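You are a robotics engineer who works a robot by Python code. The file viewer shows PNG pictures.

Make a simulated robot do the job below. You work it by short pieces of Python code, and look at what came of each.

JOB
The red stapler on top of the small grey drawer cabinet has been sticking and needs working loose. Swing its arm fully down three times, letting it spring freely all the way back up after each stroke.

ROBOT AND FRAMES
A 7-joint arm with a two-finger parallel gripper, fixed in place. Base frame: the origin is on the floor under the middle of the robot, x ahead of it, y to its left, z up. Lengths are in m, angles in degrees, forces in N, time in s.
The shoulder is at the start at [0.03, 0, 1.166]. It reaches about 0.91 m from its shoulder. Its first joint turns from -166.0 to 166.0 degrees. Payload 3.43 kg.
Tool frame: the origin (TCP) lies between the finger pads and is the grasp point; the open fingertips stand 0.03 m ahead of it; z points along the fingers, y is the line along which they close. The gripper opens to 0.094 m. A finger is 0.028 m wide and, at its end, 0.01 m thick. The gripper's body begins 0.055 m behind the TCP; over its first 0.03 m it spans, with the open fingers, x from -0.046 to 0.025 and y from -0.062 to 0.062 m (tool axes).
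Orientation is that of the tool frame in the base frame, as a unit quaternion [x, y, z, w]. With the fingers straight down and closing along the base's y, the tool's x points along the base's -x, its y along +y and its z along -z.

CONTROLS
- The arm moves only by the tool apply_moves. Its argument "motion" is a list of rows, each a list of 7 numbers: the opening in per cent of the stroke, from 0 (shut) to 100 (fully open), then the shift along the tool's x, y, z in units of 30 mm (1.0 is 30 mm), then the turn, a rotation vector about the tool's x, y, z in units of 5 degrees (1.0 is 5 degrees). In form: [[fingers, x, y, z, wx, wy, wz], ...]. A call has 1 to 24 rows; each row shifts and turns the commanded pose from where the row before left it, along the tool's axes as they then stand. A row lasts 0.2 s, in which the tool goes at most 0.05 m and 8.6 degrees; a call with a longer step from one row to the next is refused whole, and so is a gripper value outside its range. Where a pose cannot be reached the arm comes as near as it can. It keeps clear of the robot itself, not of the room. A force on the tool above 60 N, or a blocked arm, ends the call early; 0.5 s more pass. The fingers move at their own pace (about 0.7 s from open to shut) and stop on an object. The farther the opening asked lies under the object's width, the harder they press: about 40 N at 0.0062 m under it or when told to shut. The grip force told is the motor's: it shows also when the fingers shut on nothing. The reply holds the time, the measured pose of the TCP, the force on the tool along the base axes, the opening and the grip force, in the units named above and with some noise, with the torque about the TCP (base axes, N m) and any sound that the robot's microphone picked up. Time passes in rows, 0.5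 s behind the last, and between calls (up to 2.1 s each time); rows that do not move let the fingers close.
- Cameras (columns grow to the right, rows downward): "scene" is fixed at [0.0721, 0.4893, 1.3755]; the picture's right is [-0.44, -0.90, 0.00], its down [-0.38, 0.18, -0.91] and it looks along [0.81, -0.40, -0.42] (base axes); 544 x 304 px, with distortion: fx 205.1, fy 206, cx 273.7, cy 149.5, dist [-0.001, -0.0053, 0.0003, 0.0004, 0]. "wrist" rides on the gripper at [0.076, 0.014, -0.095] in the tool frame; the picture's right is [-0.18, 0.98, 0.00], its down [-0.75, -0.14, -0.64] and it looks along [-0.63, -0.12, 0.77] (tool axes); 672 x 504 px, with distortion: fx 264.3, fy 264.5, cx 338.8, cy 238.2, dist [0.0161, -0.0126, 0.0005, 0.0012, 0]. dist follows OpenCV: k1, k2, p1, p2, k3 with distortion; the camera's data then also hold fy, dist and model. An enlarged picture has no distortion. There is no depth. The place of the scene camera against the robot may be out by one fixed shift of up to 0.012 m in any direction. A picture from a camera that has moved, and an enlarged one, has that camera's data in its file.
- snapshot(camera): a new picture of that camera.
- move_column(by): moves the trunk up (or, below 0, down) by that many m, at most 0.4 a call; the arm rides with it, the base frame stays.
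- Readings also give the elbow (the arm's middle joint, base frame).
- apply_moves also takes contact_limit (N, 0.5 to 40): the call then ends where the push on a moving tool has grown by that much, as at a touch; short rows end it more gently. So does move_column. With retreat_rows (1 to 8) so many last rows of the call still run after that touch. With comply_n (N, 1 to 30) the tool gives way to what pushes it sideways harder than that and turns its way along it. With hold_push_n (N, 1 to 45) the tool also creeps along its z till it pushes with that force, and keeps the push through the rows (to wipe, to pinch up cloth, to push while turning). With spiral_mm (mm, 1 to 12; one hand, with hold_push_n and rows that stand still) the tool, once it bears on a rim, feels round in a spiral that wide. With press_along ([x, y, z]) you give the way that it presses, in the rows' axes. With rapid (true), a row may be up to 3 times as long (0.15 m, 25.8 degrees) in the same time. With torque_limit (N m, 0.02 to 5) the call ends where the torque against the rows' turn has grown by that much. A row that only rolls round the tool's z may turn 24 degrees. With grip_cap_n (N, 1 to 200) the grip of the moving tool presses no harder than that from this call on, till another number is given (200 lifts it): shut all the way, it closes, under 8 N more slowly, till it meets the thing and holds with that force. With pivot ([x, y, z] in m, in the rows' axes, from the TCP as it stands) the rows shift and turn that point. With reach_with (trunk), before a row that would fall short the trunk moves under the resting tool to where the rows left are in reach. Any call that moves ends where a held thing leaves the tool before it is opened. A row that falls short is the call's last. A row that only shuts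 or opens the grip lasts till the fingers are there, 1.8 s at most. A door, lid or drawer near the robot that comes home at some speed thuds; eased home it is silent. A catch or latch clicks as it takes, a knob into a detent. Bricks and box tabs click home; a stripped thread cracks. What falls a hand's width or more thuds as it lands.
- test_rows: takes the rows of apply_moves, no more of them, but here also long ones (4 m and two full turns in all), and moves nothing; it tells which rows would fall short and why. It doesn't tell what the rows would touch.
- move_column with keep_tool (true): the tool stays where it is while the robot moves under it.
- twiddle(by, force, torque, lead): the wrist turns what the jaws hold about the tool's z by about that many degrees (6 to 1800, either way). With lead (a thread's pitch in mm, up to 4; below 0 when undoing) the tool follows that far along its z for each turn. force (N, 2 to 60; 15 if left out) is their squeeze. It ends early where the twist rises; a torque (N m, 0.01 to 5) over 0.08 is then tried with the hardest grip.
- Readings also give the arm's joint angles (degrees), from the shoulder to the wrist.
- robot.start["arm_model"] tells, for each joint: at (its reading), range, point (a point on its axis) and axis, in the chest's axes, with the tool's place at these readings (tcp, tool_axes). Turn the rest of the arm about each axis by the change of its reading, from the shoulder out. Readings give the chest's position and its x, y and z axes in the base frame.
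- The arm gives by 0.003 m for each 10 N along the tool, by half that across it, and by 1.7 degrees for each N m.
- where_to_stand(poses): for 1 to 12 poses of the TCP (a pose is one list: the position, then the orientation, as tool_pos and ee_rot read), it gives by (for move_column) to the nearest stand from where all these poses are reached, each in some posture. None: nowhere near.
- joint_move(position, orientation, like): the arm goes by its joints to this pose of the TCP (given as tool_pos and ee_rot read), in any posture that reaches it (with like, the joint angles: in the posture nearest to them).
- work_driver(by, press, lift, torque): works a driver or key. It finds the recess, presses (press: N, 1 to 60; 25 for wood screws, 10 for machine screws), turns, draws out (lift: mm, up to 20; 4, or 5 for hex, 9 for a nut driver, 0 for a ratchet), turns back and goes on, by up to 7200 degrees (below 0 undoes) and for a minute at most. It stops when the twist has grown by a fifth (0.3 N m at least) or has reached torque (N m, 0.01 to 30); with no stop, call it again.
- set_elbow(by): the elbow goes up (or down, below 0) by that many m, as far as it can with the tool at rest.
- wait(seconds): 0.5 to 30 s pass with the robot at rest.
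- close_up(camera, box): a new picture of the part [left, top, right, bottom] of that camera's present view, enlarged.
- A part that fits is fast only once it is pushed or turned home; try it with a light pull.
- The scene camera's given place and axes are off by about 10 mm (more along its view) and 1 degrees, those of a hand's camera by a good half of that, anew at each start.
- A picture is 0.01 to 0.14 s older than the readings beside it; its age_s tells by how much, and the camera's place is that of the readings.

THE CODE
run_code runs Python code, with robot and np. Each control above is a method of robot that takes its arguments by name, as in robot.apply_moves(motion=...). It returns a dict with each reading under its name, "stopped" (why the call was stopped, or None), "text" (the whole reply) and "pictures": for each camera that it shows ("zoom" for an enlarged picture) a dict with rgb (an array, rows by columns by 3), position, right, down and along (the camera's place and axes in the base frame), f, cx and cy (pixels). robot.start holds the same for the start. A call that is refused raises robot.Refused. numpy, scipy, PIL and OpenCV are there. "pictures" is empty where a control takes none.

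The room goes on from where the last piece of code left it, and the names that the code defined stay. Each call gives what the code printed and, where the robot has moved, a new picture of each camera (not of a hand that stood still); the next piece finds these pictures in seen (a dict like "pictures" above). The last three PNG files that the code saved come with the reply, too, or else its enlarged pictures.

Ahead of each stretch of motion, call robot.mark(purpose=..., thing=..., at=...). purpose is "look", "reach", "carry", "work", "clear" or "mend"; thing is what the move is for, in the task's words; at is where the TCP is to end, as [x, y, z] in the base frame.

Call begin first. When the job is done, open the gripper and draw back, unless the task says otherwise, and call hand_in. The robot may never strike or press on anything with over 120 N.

Request:
begin()

```text
The code runs in /workdir/runs/start0.
time: 0.0
tool_pos: [0.4157, -0.348, 0.8604]
ee_rot: [0.0, 1.0, 0.001, 0.0]
ft_force: [-0.2, -0.2, -0.1]
ft_torque: [0.01, -0.01, 0.0]
width: 0.094
gripper_force: 0.0
joint angles: [39.3, 55.8, -3.9, 95.0, 6.5, 29.5, -47.2]
elbow: [0.2753, -0.2081, 1.3396]
trunk travel left (down, up): [-0.175, 0.415]
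chest position: [0.0001, 0.0012, 1.1657]
chest axes: [[1.0, 0.0004, -0.0002], [-0.0004, 1.0, 0.0002], [0.0002, -0.0002, 1.0]]
at 0 s; pictures: scene, wrist
```

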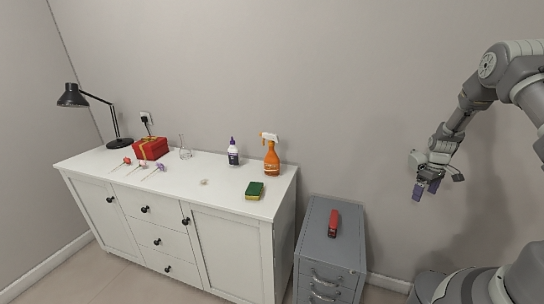

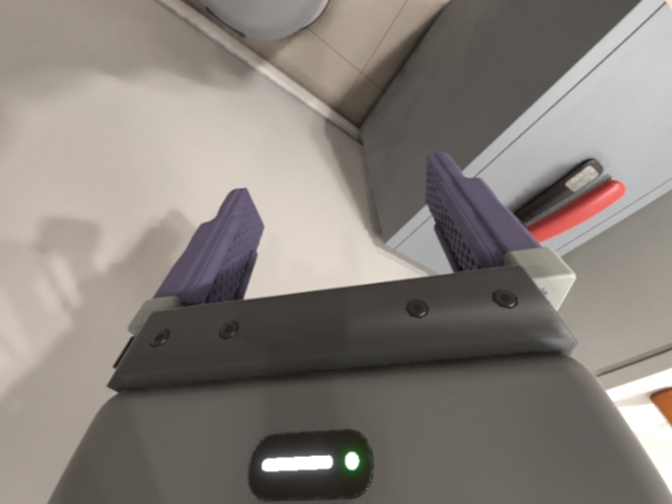

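```python
from PIL import Image
print(robot.start.keys())
for k,p in robot.start['pictures'].items():
    print(k,{a:(b if a!='rgb' else b.shape) for a,b in p.items()})
z1=robot.close_up(camera='scene',box=[290,185,380,275])
z2=robot.close_up(camera='wrist',box=[490,130,660,270])
for z in (z1,z2):
    print({a:(b if a!='rgb' else b.shape) for a,b in z['pictures']['zoom'].items()})
print(robot.start['arm_model'])
```

```text
dict_keys(['stopped', 'text', 'time', 'tool_pos', 'ee_rot', 'ft_force', 'ft_torque', 'width', 'gripper_force', 'joint angles', 'elbow', 'trunk travel left (down, up)', 'chest position', 'chest axes', 'pictures', 'arm_model'])
scene {'position': array([0.0721, 0.4893, 1.3755]), 'right': array([-0.437 , -0.8995,  0.    ]), 'down': array([-0.3808,  0.185 , -0.9059]), 'along': array([ 0.8149, -0.3959, -0.4234]), 'f': 205.1, 'cx': 273.7, 'cy': 149.5, 'fy': 206.0, 'dist': array([-0.001 , -0.0053,  0.0003,  0.0004,  0.    ]), 'model': 'radial', 'age_s': 0.02, 'rgb': (304, 544, 3)}
wrist {'position': array([ 0.3383, -0.3331,  0.9554]), 'right': array([ 1.838e-01,  9.830e-01, -3.000e-04]), 'down': array([ 0.7528, -0.1405,  0.6432]), 'along': array([ 0.6321, -0.1183, -0.7658]), 'f': 264.3, 'cx': 338.8, 'cy': 238.2, 'fy': 264.5, 'dist': array([ 0.0161, -0.0126,  0.0005,  0.0012,  0.    ]), 'model': 'radial', 'age_s': 0.045, 'rgb': (504, 672, 3)}
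{'position': array([0.0721, 0.4893, 1.3755]), 'right': array([-0.437 , -0.8995,  0.    ]), 'down': array([-0.3808,  0.185 , -0.9059]), 'along': array([ 0.8149, -0.3959, -0.4234]), 'f': 701.0, 'cx': 62.1, 'cy': -120.7, 'age_s': 0.02, 'rgb': (307, 544, 3)}
{'position': array([ 0.3383, -0.3331,  0.9554]), 'right': array([ 1.838e-01,  9.830e-01, -3.000e-04]), 'down': array([ 0.7528, -0.1405,  0.6432]), 'along': array([ 0.6321, -0.1183, -0.7658]), 'f': 950.7, 'cx': -514.2, 'cy': 391.7, 'age_s': 0.045, 'rgb': (506, 672, 3)}
{'at': [39.26, 55.78, -3.88, 94.99, 6.55, 29.46, -47.18], 'range': [[-164.0, 164.0], [-84.0, 118.0], [-147.0, 147.0], [2.0, 147.0], [-164.0, 164.0], [-115.0, 115.0], [-172.0, 172.0]], 'point': [[0.0298, 0.0002, -0.1654], [0.0297, 0.0002, 0.0002], [0.0996, -0.0569, 0.0617], [0.2774, -0.2056, 0.1741], [0.3386, -0.2652, 0.0988], [0.415, -0.3476, -0.1001], [0.4151, -0.3476, -0.1701]], 'axis': [[0.0002, -0.0002, -1.0], [0.6329, 0.7743, 0.0], [0.6401, -0.5232, 0.5626], [0.6609, 0.7484, -0.056], [0.3346, -0.3606, -0.8706], [0.7332, 0.68, 0.0001], [0.0002, -0.0001, -1.0]], 'slides': [False, False, False, False, False, False, False], 'tcp': [0.4151, -0.3476, -0.3051], 'tool_axes': [[-1.0, -0.0004, -0.0002], [-0.0004, 1.0, -0.0001], [0.0002, -0.0001, -1.0]]}
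at 0 s; pictures: 002_zoom.png, 003_zoom.png
```

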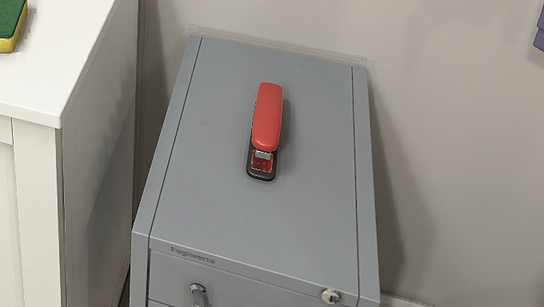

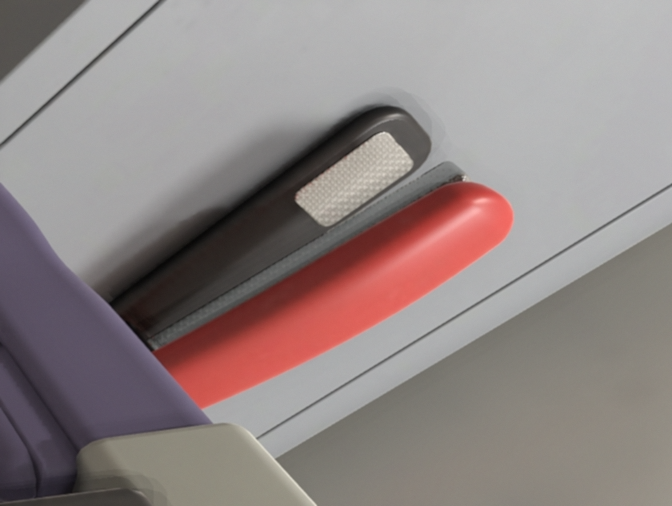

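```python
import cv2
S0=robot.start['pictures']['scene'];W0=robot.start['pictures']['wrist']
Z1=z1['pictures']['zoom'];Z2=z2['pictures']['zoom']
def ray(p,u,v):
    if 'dist' in p:
        K=np.array([[p['f'],0,p['cx']],[0,p['fy'],p['cy']],[0,0,1]])
        x,y=cv2.undistortPoints(np.array([[[u,v]]],float),K,np.array(p['dist']))[0,0]
    else:
        x=(u-p['cx'])/p['f'];y=(v-p['cy'])/p['f']
    d=p['along']+x*p['right']+y*p['down']
    return np.array(p['position']),d/np.linalg.norm(d)
def tri(*rs):
    A=np.zeros((3,3));b=np.zeros(3)
    for o,d in rs:
        M=np.eye(3)-np.outer(d,d);A+=M;b+=M@o
    X=np.linalg.solve(A,b)
    return X,[float(np.linalg.norm(np.cross(X-o,d))) for o,d in rs]
def onz(p,u,v,z):
    o,d=ray(p,u,v);return o+d*(z-o[2])/d[2]
def proj(p,X):
    r=np.array(X)-p['position'];x=r@p['right']/(r@p['along']);y=r@p['down']/(r@p['along'])
    if 'dist' in p:
        K=np.array([[p['f'],0,p['cx']],[0,p['fy'],p['cy']],[0,0,1]])
        return cv2.projectPoints(np.array([[x,y,1.]]),np.zeros(3),np.zeros(3),K,np.array(p['dist']))[0][0,0]
    return np.array([x*p['f']+p['cx'],y*p['f']+p['cy']])
np.set_printoptions(precision=4,suppress=True)
print('nose',tri(ray(Z1,264,148),ray(Z2,505,205)))
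print('base nose',tri(ray(Z1,260,179),ray(Z2,417,122)))
print('back right corner',tri(ray(Z1,367,67),ray(W0,385,245)))
z3=robot.close_up(camera='scene',box=[312,203,356,243]);Z3=z3['pictures']['zoom']
Image.fromarray(Z3['rgb']).resize((1088,Z3['rgb'].shape[0]*2),Image.LANCZOS).save('a.png')
Image.fromarray(W0['rgb']).resize((1344,1008),Image.LANCZOS).save('b.png')
print(Z3['rgb'].shape,Z3['f'])
```

```text
nose (array([ 0.5544, -0.0341,  0.6815]), [0.005547727760527169, 0.0055477277605269935])
base nose (array([ 0.5483, -0.0304,  0.6341]), [0.006135266708779972, 0.0061352667087797436])
back right corner (array([ 0.6344, -0.3128,  0.6445]), [0.009233770107407302, 0.009233770107407106])
(307, 544, 3) 1581.4
at 0 s; pictures: a.png, b.png
```

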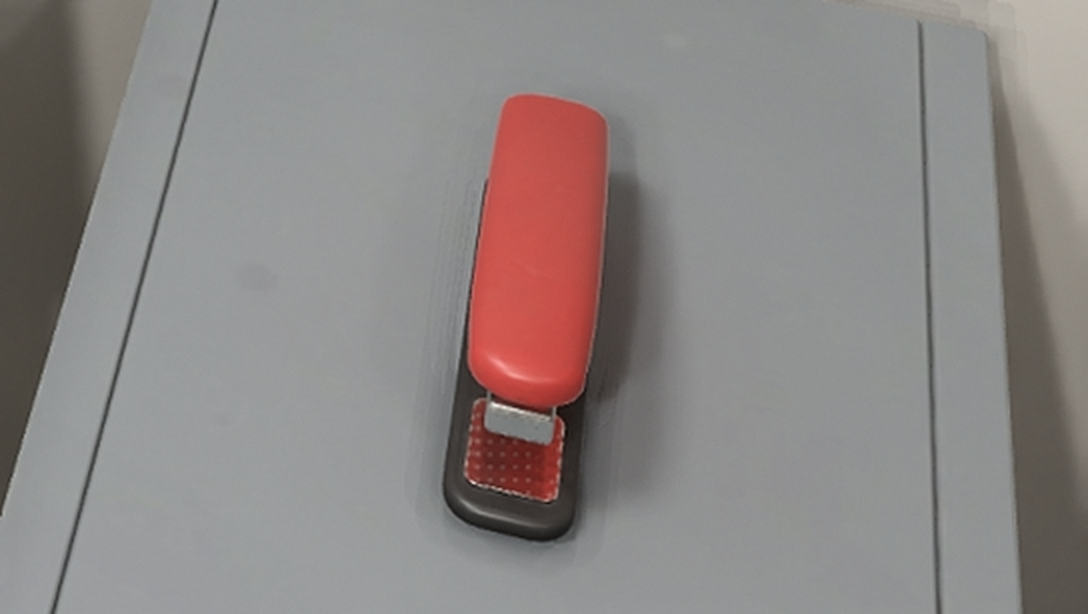

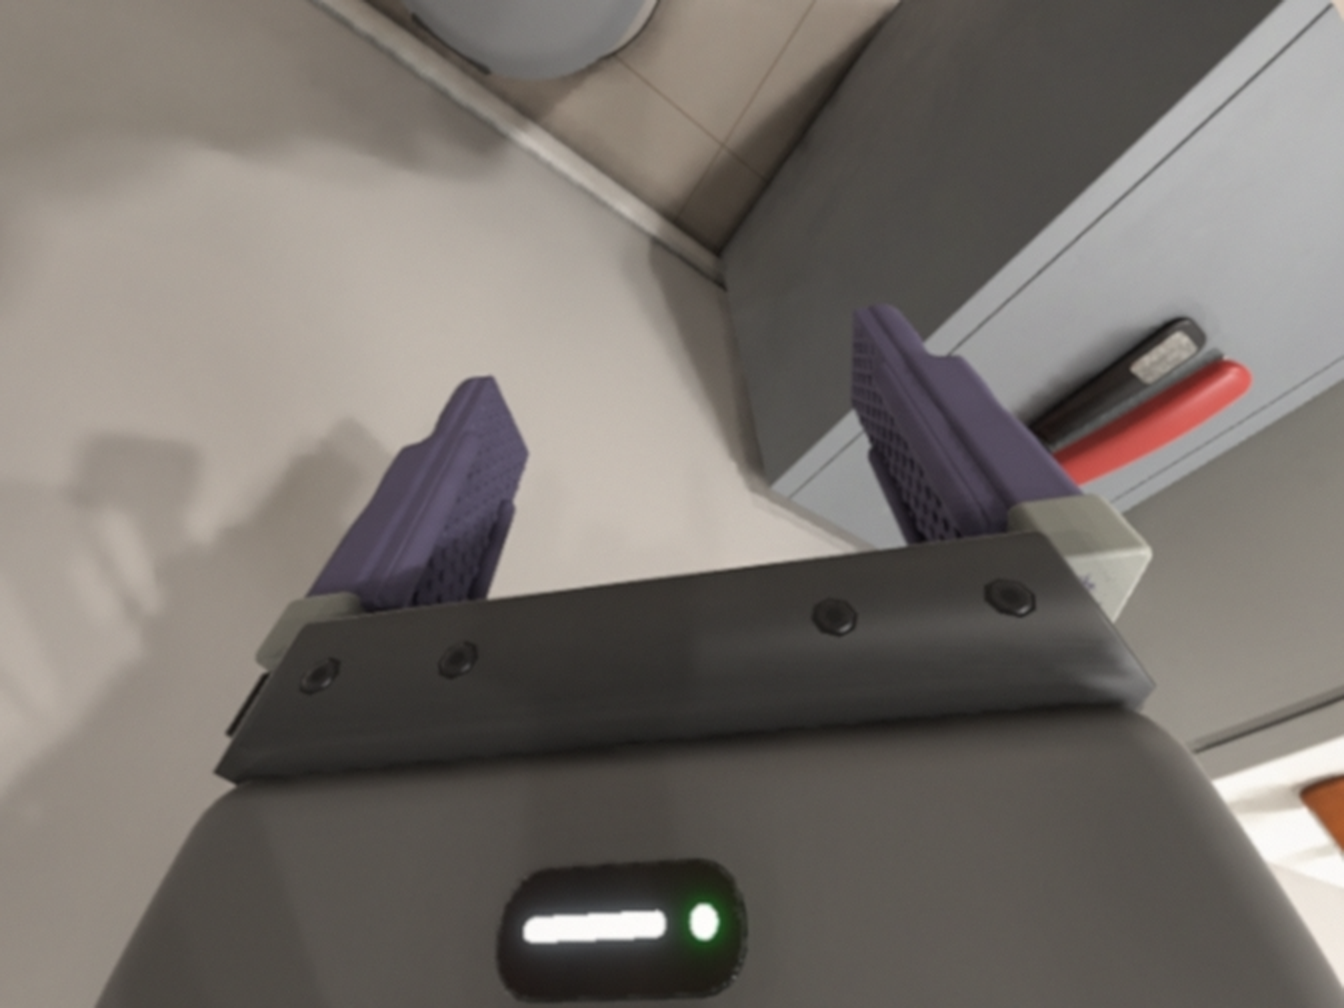

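```python
for z in (0.62,0.63,0.64):
    print(z,[onz(Z1,u,v,z) for u,v in [(189,35),(367,67),(133,232),(379,303)]])
    print('  w',[onz(W0,u,v,z) for u,v in [(385,245),(642,0)]],[onz(Z2,u,v,z) for u,v in [(275,456),(672,225)]])
for z in (0.66,0.67,0.68,0.69):
    print(z,'rear',onz(Z3,278,50,z),'mid',onz(Z3,270,115,z),'front',onz(Z3,263,190,z))
print('anvil',tri(ray(Z3,256,228),ray(Z2,354,180)))
print('anvil corners',tri(ray(Z3,232,243),ray(Z2,415,167)),tri(ray(Z3,279,251),ray(Z2,385,130)))
print('base edge', [onz(Z2,u,v,0.635) for u,v in [(110,302),(360,112)]])
print('base edge', [onz(Z3,u,v,0.635) for u,v in [(242,92),(223,240)]])
```

```text
0.62 [array([ 0.8598, -0.1368,  0.62  ]), array([ 0.6653, -0.3475,  0.62  ]), array([0.5697, 0.1509, 0.62  ]), array([ 0.3734, -0.0482,  0.62  ])]
  w [array([ 0.6442, -0.3108,  0.62  ]), array([ 0.3757, -0.0459,  0.62  ])] [array([ 0.7262, -0.0136,  0.62  ]), array([0.6166, 0.0992, 0.62  ])]
0.63 [array([ 0.8493, -0.1285,  0.63  ]), array([ 0.6574, -0.3364,  0.63  ]), array([0.5631, 0.1554, 0.63  ]), array([ 0.3694, -0.041 ,  0.63  ])]
  w [array([ 0.6351, -0.3115,  0.63  ]), array([ 0.3746, -0.0544,  0.63  ])] [array([ 0.7146, -0.0232,  0.63  ]), array([0.6083, 0.0863, 0.63  ])]
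0.64 [array([ 0.8389, -0.1202,  0.64  ]), array([ 0.6496, -0.3253,  0.64  ]), array([0.5566, 0.1599, 0.64  ]), array([ 0.3654, -0.0339,  0.64  ])]
  w [array([ 0.626 , -0.3122,  0.64  ]), array([ 0.3734, -0.063 ,  0.64  ])] [array([ 0.703 , -0.0327,  0.64  ]), array([0.6   , 0.0734, 0.64  ])]
0.66 rear [ 0.6695 -0.1457  0.66  ] mid [ 0.6255 -0.1011  0.66  ] front [ 0.5795 -0.0562  0.66  ]
0.67 rear [ 0.6611 -0.1369  0.67  ] mid [ 0.6178 -0.0929  0.67  ] front [ 0.5724 -0.0485  0.67  ]
0.68 rear [ 0.6528 -0.128   0.68  ] mid [ 0.61   -0.0846  0.68  ] front [ 0.5653 -0.0409  0.68  ]
0.69 rear [ 0.6444 -0.1191  0.69  ] mid [ 0.6023 -0.0764  0.69  ] front [ 0.5582 -0.0333  0.69  ]
anvil (array([ 0.5665, -0.047 ,  0.6379]), [0.006143064759149555, 0.006143064759149626])
anvil corners (array([ 0.5644, -0.0272,  0.6379]), [0.0057374091354378985, 0.005737409135438094]) (array([ 0.5457, -0.0461,  0.6404]), [0.006270045972107189, 0.006270045972107124])
base edge [array([ 0.6025, -0.1237,  0.635 ]), array([ 0.5327, -0.0558,  0.635 ])]
base edge [array([ 0.6693, -0.1193,  0.635 ]), array([ 0.5774, -0.0283,  0.635 ])]
at 0 s; pictures: none, as the robot has not moved
```

```python
from scipy.spatial.transform import Rotation as R, Slerp
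def Rdown(yaw): return R.from_euler('z',yaw,degrees=True)*R.from_quat([0,1,0,0])
cmd=[np.array(robot.start['tool_pos']),R.from_quat(robot.start['ee_rot'])]
def rows_for(p0,r0,poses,g):
    rows=[]
    for i,(p,r) in enumerate(poses):
        d=r0.inv().apply(p-p0)/0.03;w=np.degrees((r0.inv()*r).as_rotvec())/5
        rows.append([float(g[i] if hasattr(g,'__len__') else g),*map(float,d),*map(float,w)]);p0,r0=p,r
    return rows
def ease(t): return 0.5-0.5*np.cos(np.pi*t)
def show(r): print(r['text'])
p1=np.array([0.567,-0.050,0.775]);r1=Rdown(45)
N=12;sl=Slerp([0,1],R.concatenate([cmd[1],r1]));poses=[]
for i in range(1,N+1):
    s=ease(i/N);p=cmd[0]+(p1-cmd[0])*s;p[2]=cmd[0][2]+(p1[2]-cmd[0][2])*s**2
    poses.append((p,sl(s)))
rows=rows_for(*cmd,poses,0)
print(max(np.linalg.norm(r[1:4])*0.03 for r in rows))
t=robot.test_rows(motion=rows);print(t['text'])
```

```text
0.04501491147215621
every row is in reach
at 0 s; pictures: scene, wrist
```

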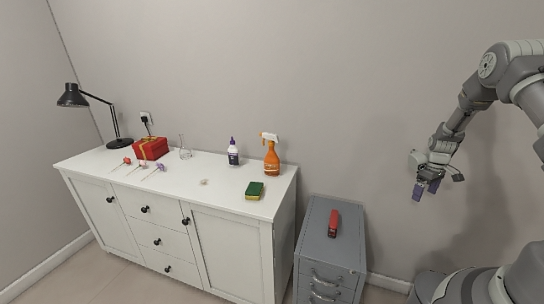

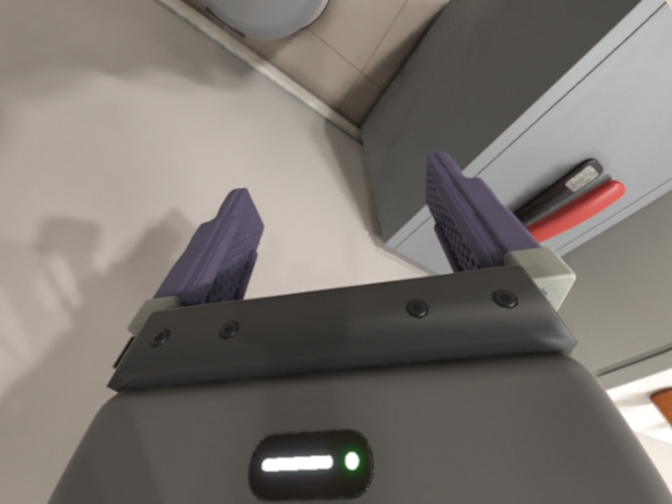

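```python
t=robot.test_rows(motion=rows+[[0,0,0,3.6,0,0,0]]);print(t['text'])
if 'every row' in t['text']:
    robot.mark(purpose='reach',thing='red stapler',at=p1.tolist())
    r=robot.apply_moves(motion=rows);show(r);cmd=[p1,r1]
```

```text
every row is in reach
time: 2.9
tool_pos: [0.5673, -0.0485, 0.7737]
ee_rot: [-0.384, 0.923, -0.002, -0.003]
ft_force: [-0.6, -0.1, -0.4]
ft_torque: [0.01, -0.01, 0.0]
width: 0.0
gripper_force: 31.3
joint angles: [6.4, 69.0, 2.0, 83.9, -4.8, 27.5, -46.6]
elbow: [0.3795, -0.0422, 1.2616]
joints allow a turn about the tool's z of: [270.0, -160.0]
trunk travel left (down, up): [-0.175, 0.415]
chest position: [0.0002, 0.0014, 1.1657]
chest axes: [[1.0, 0.0, -0.0003], [0.0, 1.0, 0.0], [0.0003, 0.0, 1.0]]
at 3 s; pictures: scene, wrist
```

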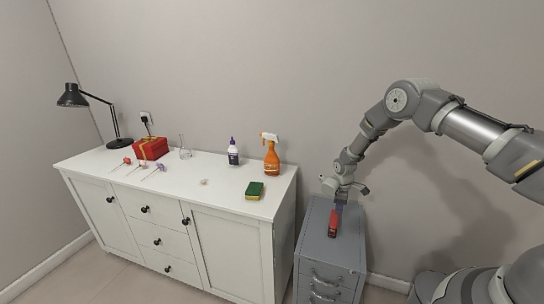

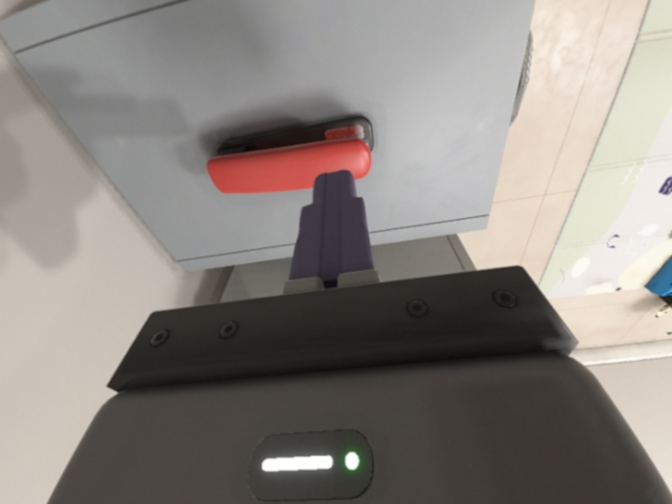

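```python
W1=seen['wrist'];S1=seen['scene']
Z4=robot.close_up(camera='wrist',box=[195,85,395,235])['pictures']['zoom']
Z5=robot.close_up(camera='scene',box=[300,185,375,245])['pictures']['zoom']
Image.fromarray(Z4['rgb']).resize((1344,Z4['rgb'].shape[0]*2),Image.LANCZOS).save('a.png')
Image.fromarray(Z5['rgb']).resize((1088,Z5['rgb'].shape[0]*2),Image.LANCZOS).save('b.png')
Image.fromarray(Z2['rgb']).resize((1344,Z2['rgb'].shape[0]*2),Image.LANCZOS).save('c.png')
print(Z4['rgb'].shape,Z5['rgb'].shape)
```

```text
(506, 672, 3) (307, 544, 3)
at 3 s; pictures: a.png, b.png, c.png
```

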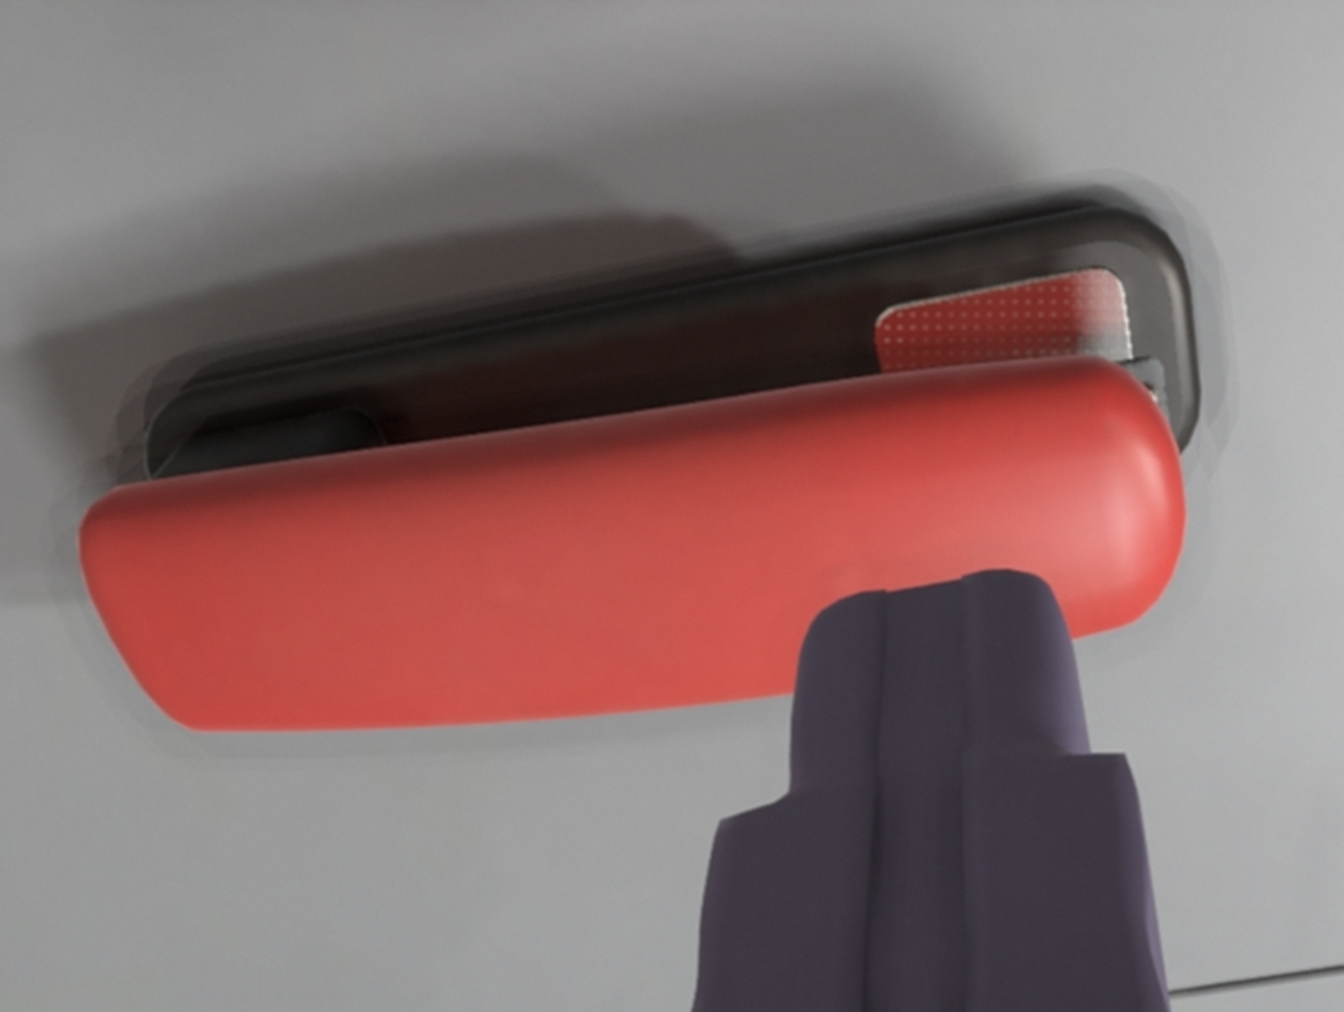

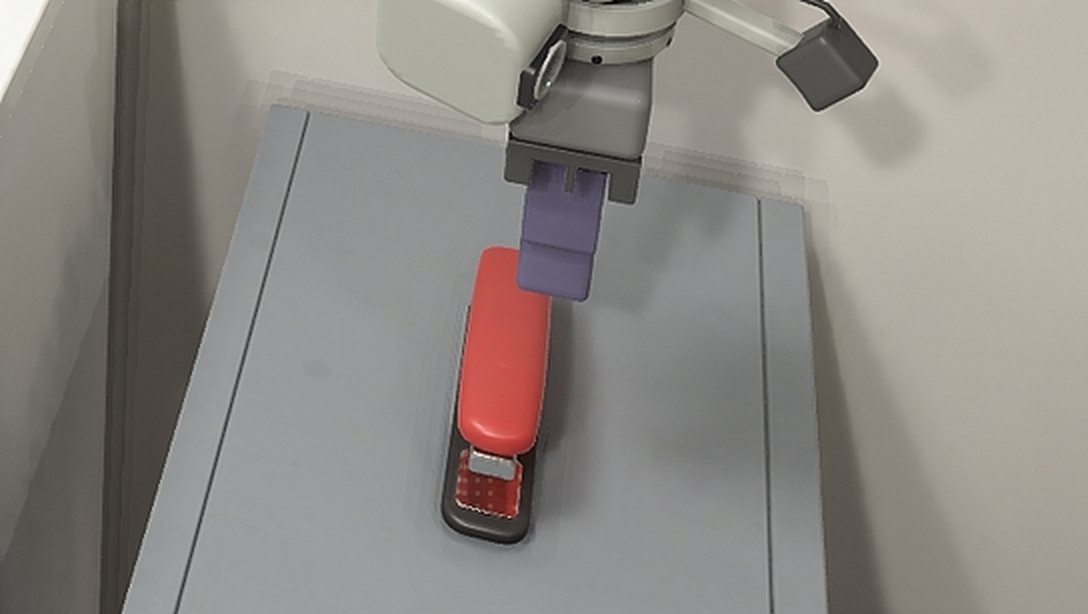

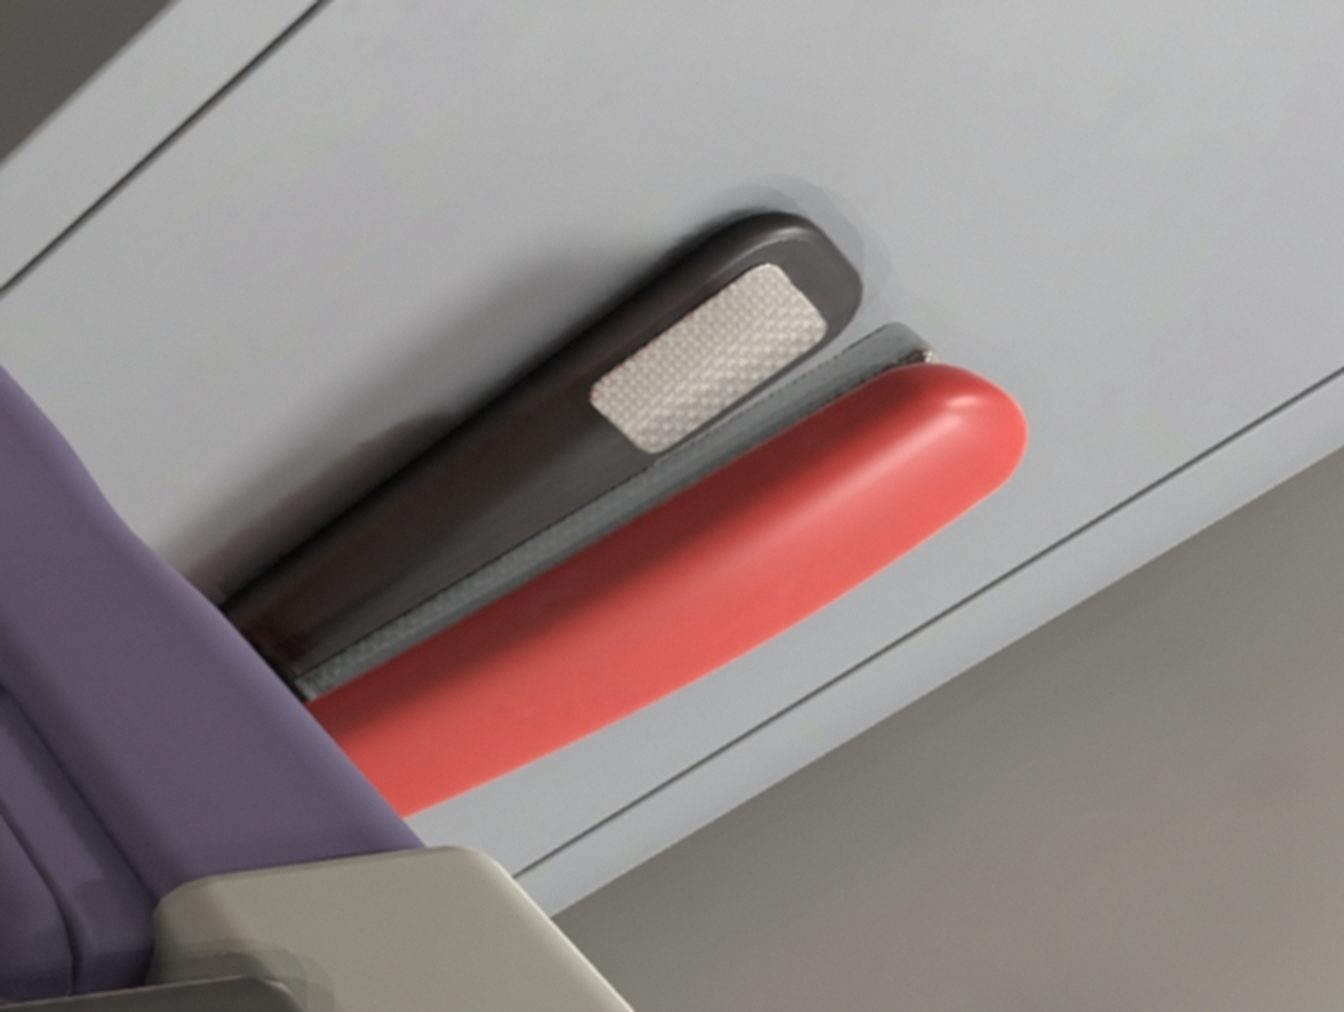

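```python
ax=np.array([-1,1,0])/2**.5; lat=np.array([1,1,0])/2**.5  # ax: hinge->nose, lat: away from the wrist camera
def al(X): X=np.array(X);return np.array([X@ax,X@lat,X[2]])
def T(n,*rs):
    X,e=tri(*rs);print(n,X,al(X),np.round(e,4));return X
h=lambda p,u,v: ray(p,u/2,v/2)
T('anvil front near',h(Z4,1112,270),h(Z2,772,264))
T('anvil rear near',h(Z4,878,316),h(Z2,590,394))
T('mag corner low',h(Z4,1153,357),h(Z2,898,323))
T('mag corner top',h(Z4,1155,390),h(Z2,928,356))
T('nose',h(Z4,1185,510),h(Z2,1022,420))
T('cab corner',ray(W1,0,35),ray(W0,385,245))
T('cab groove end',ray(W1,15,52),ray(W0,394,248))
tcp=np.array(r['tool_pos']);Rm=R.from_quat(r['ee_rot'])
print('tcp',al(tcp))
for x in (-.014,0,.014):
  for y in (-.01,0,.01):
    X=tcp+Rm.apply([x,y,0.03]);print(x,y,proj(Z4,X)*2,proj(Z5,X)*2)
for z in (0.67,0.68,0.69):
    print(z,[al(onz(Z4,u/2,v/2,z)) for u,v in [(1185,510),(1050,357),(1090,635),(600,418),(640,712),(115,488),(195,730)]])
for z in (0.63,0.64):
    print(z,[al(onz(Z4,u/2,v/2,z)) for u,v in [(200,385),(1080,208),(1197,380),(145,450)]])
print('scene finger',al(onz(Z5,552/2,297/2,tcp[2]-0.03)),'scene nose',al(onz(Z5,498/2,435/2,0.685)),al(onz(Z5,515/2,252/2,0.675)))
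```

```text
anvil front near [ 0.5507 -0.0352  0.6247] [-0.4143  0.3645  0.6247] [0.0018 0.0018]
anvil rear near [ 0.5738 -0.0576  0.6239] [-0.4465  0.365   0.6239] [0.0013 0.0013]
mag corner low [ 0.5514 -0.0303  0.6484] [-0.4113  0.3685  0.6484] [0.0015 0.0015]
mag corner top [ 0.553  -0.0303  0.6567] [-0.4124  0.3696  0.6567] [0.001 0.001]
nose [ 0.5591 -0.0227  0.6702] [-0.4114  0.3793  0.6702] [0.0007 0.0007]
cab corner [ 0.6565 -0.311   0.6115] [-0.6841  0.2443  0.6115] [0.0035 0.0035]
cab groove end [ 0.6617 -0.2963  0.6159] [-0.6774  0.2584  0.6159] [0.0029 0.0029]
tcp [-0.4354  0.3668  0.7737]
-0.014 -0.01 [883.003  931.4871] [493.5679 291.1769]
-0.014 0 [995.0082 914.5875] [491.7183 306.9967]
-0.014 0.01 [1108.7466  897.4264] [489.8327 323.1246]
0 -0.01 [846.9059 798.3032] [527.6028 298.5336]
0 0 [965.3647 779.3014] [526.0743 314.499 ]
0 0.01 [1085.768   759.9877] [524.516  330.7769]
0.014 -0.01 [806.2207 648.1907] [561.956  305.9591]
0.014 0 [931.9208 626.6706] [560.7547 322.0722]
0.014 0.01 [1059.8175  604.7743] [559.5299 338.5021]
0.67 [array([-0.412 ,  0.3795,  0.67  ]), array([-0.4249,  0.3591,  0.67  ]), array([-0.4252,  0.3934,  0.67  ]), array([-0.4761,  0.3567,  0.67  ]), array([-0.4828,  0.3938,  0.67  ]), array([-0.5343,  0.3544,  0.67  ]), array([-0.5397,  0.3861,  0.67  ])]
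0.68 [array([-0.4124,  0.3751,  0.68  ]), array([-0.4247,  0.3557,  0.68  ]), array([-0.425 ,  0.3883,  0.68  ]), array([-0.4734,  0.3534,  0.68  ]), array([-0.4797,  0.3886,  0.68  ]), array([-0.5287,  0.3513,  0.68  ]), array([-0.5337,  0.3813,  0.68  ])]
0.69 [array([-0.4129,  0.3706,  0.69  ]), array([-0.4245,  0.3523,  0.69  ]), array([-0.4247,  0.3832,  0.69  ]), array([-0.4706,  0.3501,  0.69  ]), array([-0.4766,  0.3835,  0.69  ]), array([-0.523 ,  0.3481,  0.69  ]), array([-0.5278,  0.3765,  0.69  ])]
0.63 [array([-0.5388,  0.3559,  0.63  ]), array([-0.4191,  0.3551,  0.63  ]), array([-0.4067,  0.3794,  0.63  ]), array([-0.5503,  0.3629,  0.63  ])]
0.64 [array([-0.5339,  0.3532,  0.64  ]), array([-0.4192,  0.3524,  0.64  ]), array([-0.4073,  0.3757,  0.64  ]), array([-0.5449,  0.3599,  0.64  ])]
scene finger [-0.4499  0.3569  0.7437] scene nose [-0.4248  0.3703  0.685 ] [-0.557   0.3713  0.675 ]
at 3 s; pictures: none, as the robot has not moved
```

```python
def P(a,l,z): return a*ax+l*lat+np.array([0,0,z])
def sync(r): 
    global cmd
    cmd=[np.array(r['tool_pos']),R.from_quat(r['ee_rot'])]
p2=P(-0.433,0.378,0.722)
poses=[]
for i in range(1,5):
    s=ease(i/4);p=cmd[0]+(p2-cmd[0])*s;p[:2]=(cmd[0]+(p2-cmd[0])*min(1,s*1.3))[:2];poses.append((p,r1))
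robot.mark(purpose='reach',thing='red stapler',at=p2.tolist())
r=robot.apply_moves(motion=rows_for(*cmd,poses,0));show(r);cmd=[p2,r1];print(al(r['tool_pos']))
def look(tag=''):
    a=robot.close_up(camera='wrist',box=[150,90,410,285])['pictures']['zoom']
    b=robot.close_up(camera='scene',box=[312,203,356,243])['pictures']['zoom']
    Image.fromarray(a['rgb']).resize((1344,a['rgb'].shape[0]*2),Image.LANCZOS).save(f'w{tag}.png')
    Image.fromarray(b['rgb']).resize((1088,b['rgb'].shape[0]*2),Image.LANCZOS).save(f's{tag}.png')
    return a,b
A0,B0=look('0')
```

```text
time: 4.1
tool_pos: [0.5737, -0.0389, 0.7209]
ee_rot: [-0.384, 0.923, -0.002, -0.003]
ft_force: [0.9, 0.5, -0.2]
ft_torque: [0.01, -0.01, 0.02]
width: 0.0
gripper_force: 31.0
joint angles: [5.1, 77.1, 1.9, 76.8, -4.8, 26.5, -45.5]
elbow: [0.3918, -0.0325, 1.2109]
joints allow a turn about the tool's z of: [260.0, -160.0]
trunk travel left (down, up): [-0.175, 0.415]
chest position: [0.0002, 0.0014, 1.1657]
chest axes: [[1.0, 0.0, -0.0003], [0.0, 1.0, 0.0], [0.0003, 0.0, 1.0]]
[-0.4332  0.3782  0.7209]
at 4 s; pictures: scene, wrist, w0.png, s0.png
```

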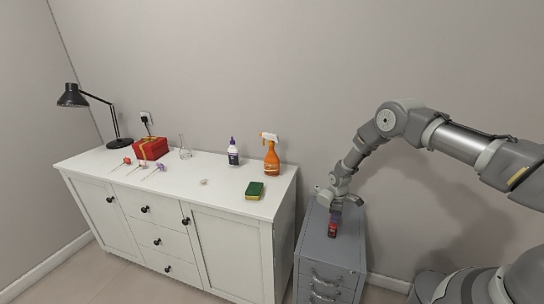

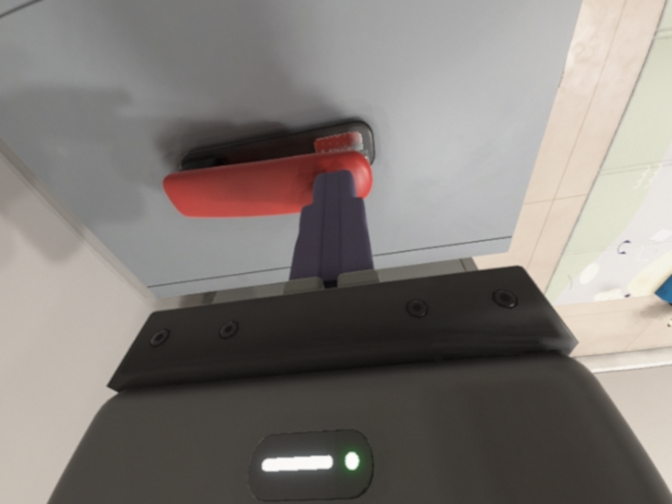

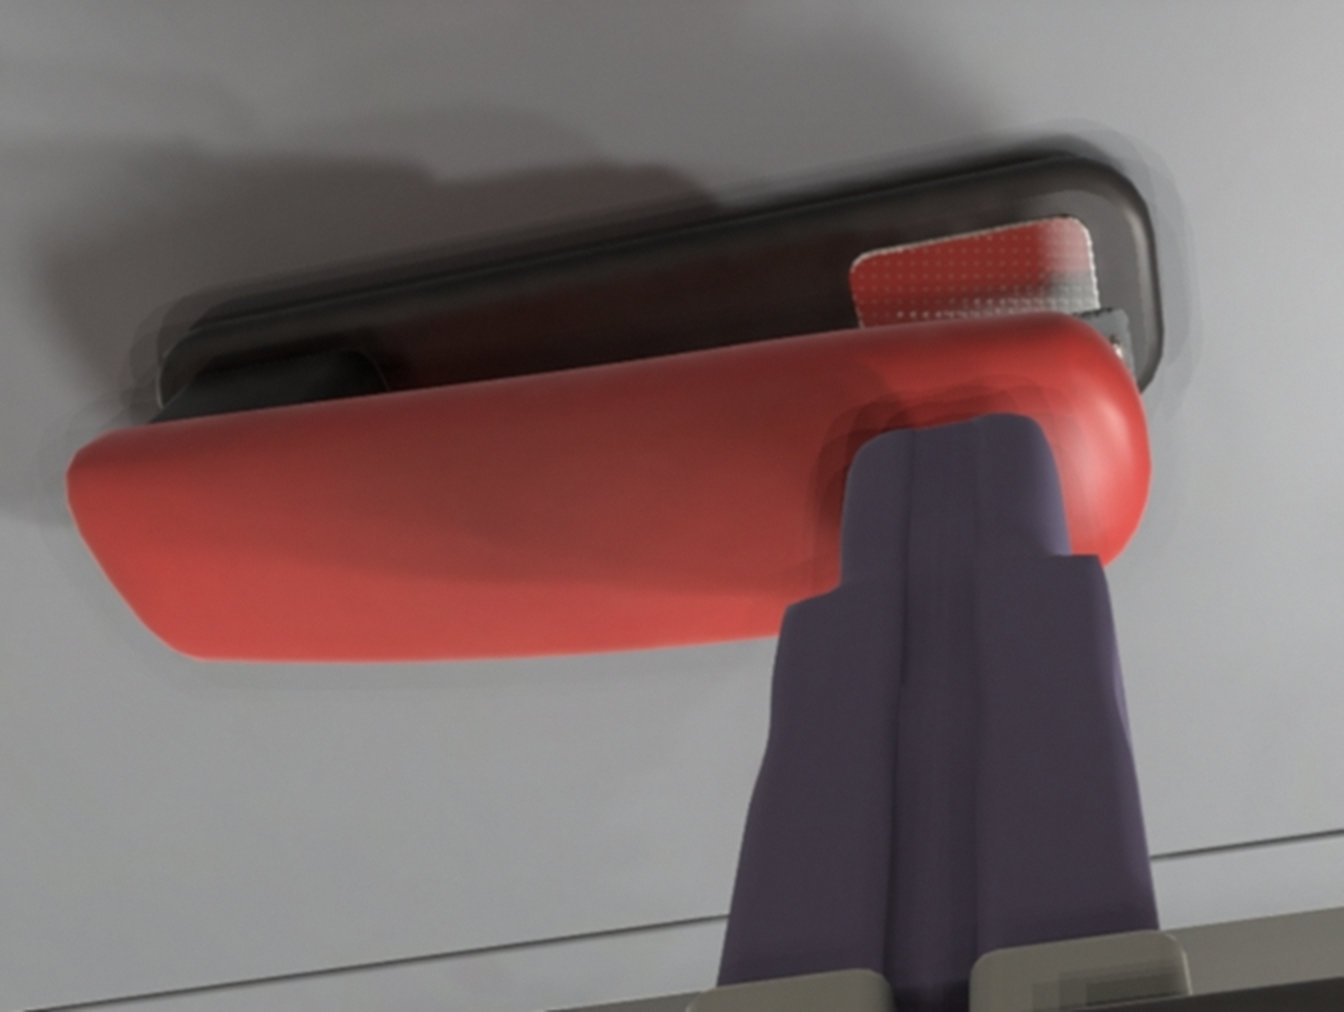

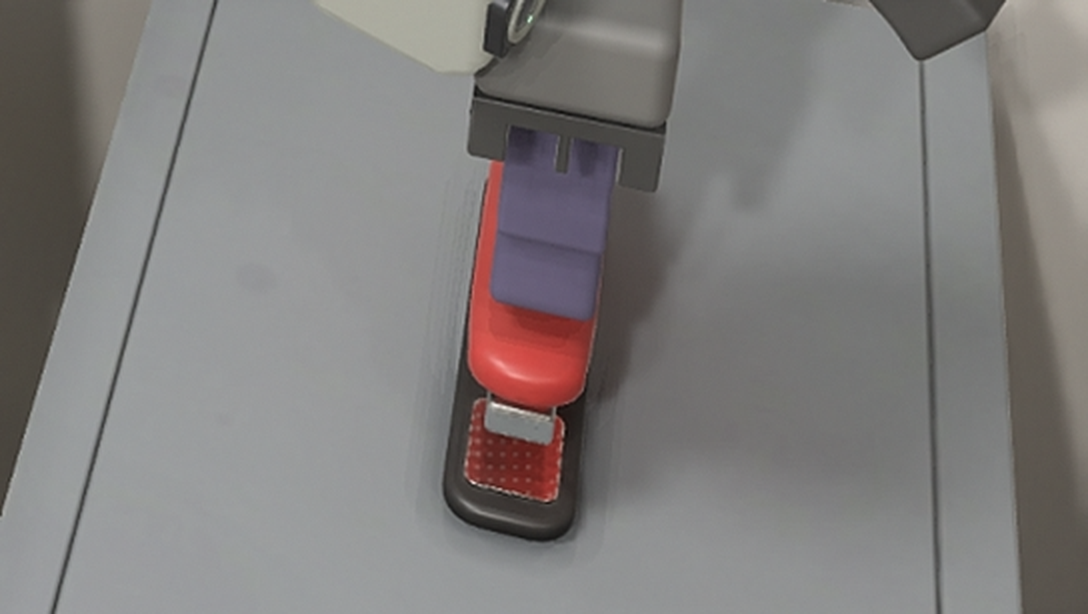

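```python
def path(z):
    a=-0.433+0.004*np.clip((0.708-z)/0.022,0,1)
    l=0.378+0.001*np.clip((0.722-z)/0.01,0,1)
    return P(a,l,z)
zs=list(np.arange(0.718,0.700,-0.004))+list(np.arange(0.6995,0.668,-0.002))
print(len(zs))
robot.mark(purpose='work',thing='red stapler',at=path(0.686).tolist())
r=robot.apply_moves(motion=rows_for(*cmd,[(path(z),r1) for z in zs],0),contact_limit=25);show(r);print(al(r['tool_pos']))
A1,B1=look('1')
```

```text
21
time: 7.8
tool_pos: [0.5723, -0.0337, 0.6926]
ee_rot: [-0.384, 0.923, -0.003, -0.003]
ft_force: [-1.9, -0.4, 5.3]
ft_torque: [-0.02, -0.02, -0.03]
width: 0.0
gripper_force: 30.9
joint angles: [4.7, 81.1, 1.8, 73.5, -5.0, 25.6, -45.0]
elbow: [0.393, -0.029, 1.1849]
joints allow a turn about the tool's z of: [260.0, -160.0]
trunk travel left (down, up): [-0.175, 0.415]
chest position: [-0.0003, 0.0014, 1.1655]
chest axes: [[1.0, 0.0, 0.0002], [0.0, 1.0, 0.0], [-0.0002, 0.0, 1.0]]
heard: thud
stopped in row 16: the force on the tool changed by as much as was asked; the commanded pose now lies on the row's line, as far along as the tool got
[-0.4285  0.3808  0.6926]
at 8 s; pictures: scene, wrist, w1.png, s1.png
```

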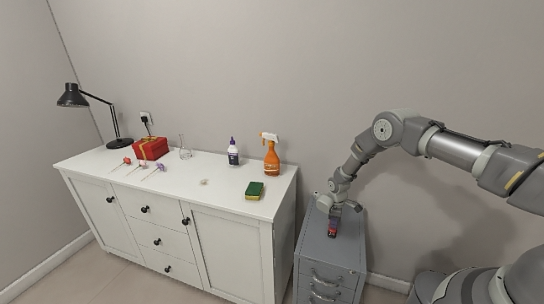

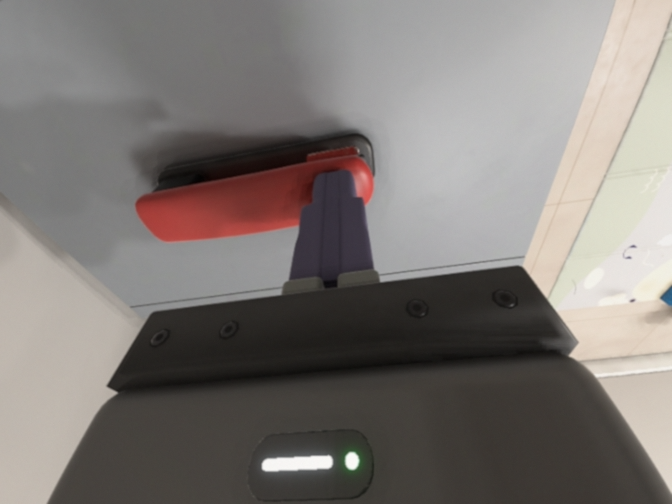

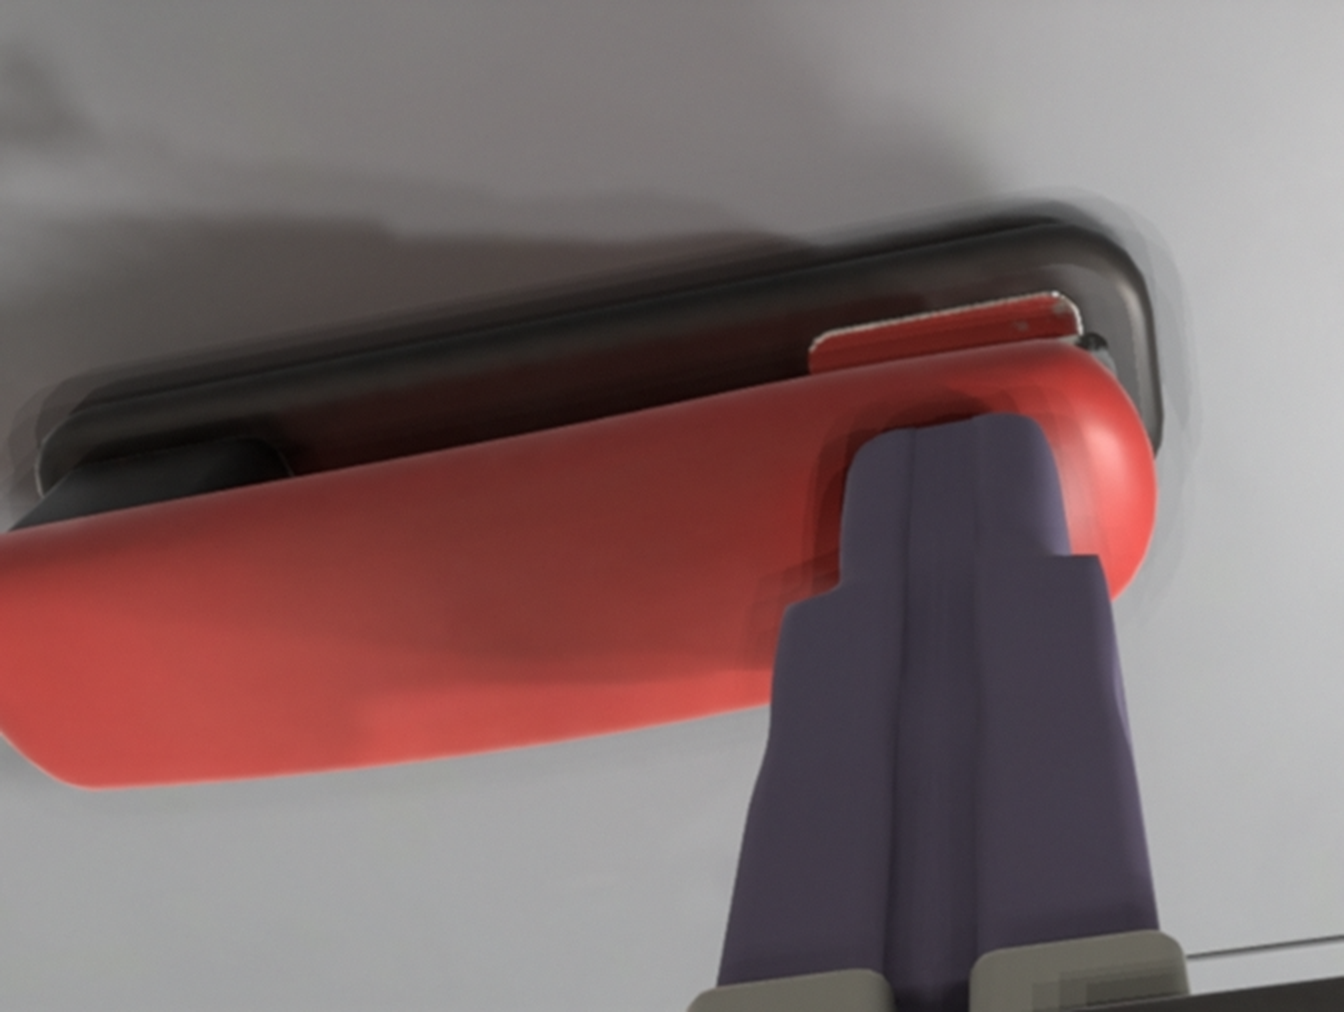

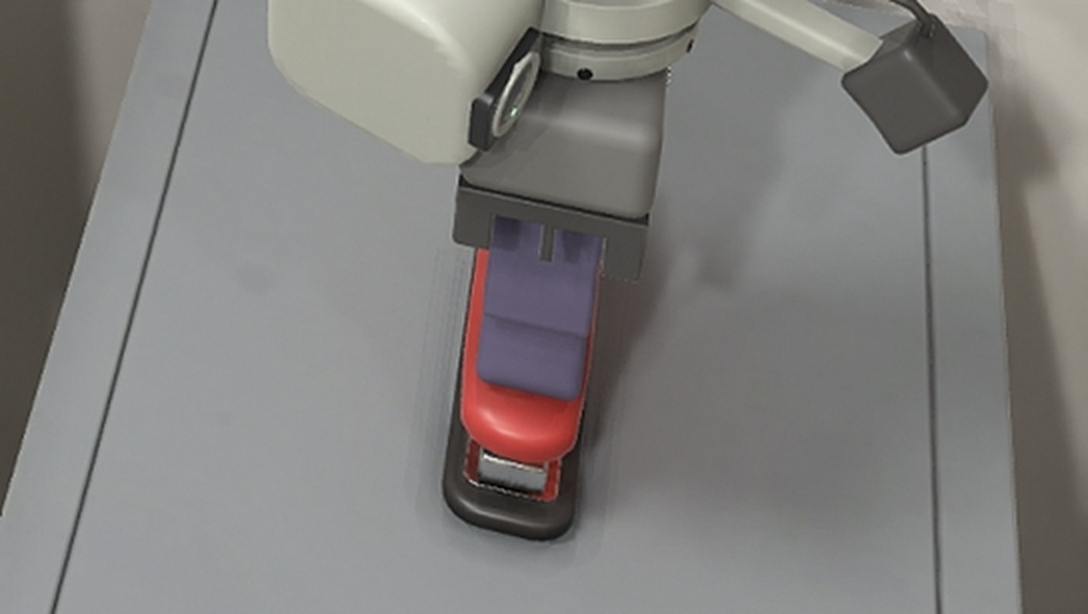

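```python
robot.mark(purpose='work',thing='red stapler',at=path(0.689).tolist())
r=robot.apply_moves(motion=[[0,0,0,0.004/0.03,0,0,0]]*2+[[0,0,0,0.003/0.03,0,0,0]]+[[0]*7]*2);show(r);print(al(r['tool_pos']))
A2,B2=look('2')
```

```text
time: 8.9
tool_pos: [0.5721, -0.0337, 0.6922]
ee_rot: [-0.383, 0.924, -0.005, 0.002]
ft_force: [-2.3, 0.8, 28.0]
mean force: [-2.1, 0.79, 27.69]
ft_torque: [-0.08, -0.08, -0.02]
width: 0.0
gripper_force: 31.0
joint angles: [4.7, 81.2, 1.8, 73.6, -5.1, 24.9, -44.9]
elbow: [0.3928, -0.0299, 1.1839]
joints allow a turn about the tool's z of: [260.0, -160.0]
trunk travel left (down, up): [-0.175, 0.415]
chest position: [-0.002, 0.0006, 1.1657]
chest axes: [[1.0, 0.0, 0.0016], [0.0, 1.0, -0.0001], [-0.0016, 0.0001, 1.0]]
[-0.4284  0.3807  0.6922]
at 9 s; pictures: scene, wrist, w2.png, s2.png
```

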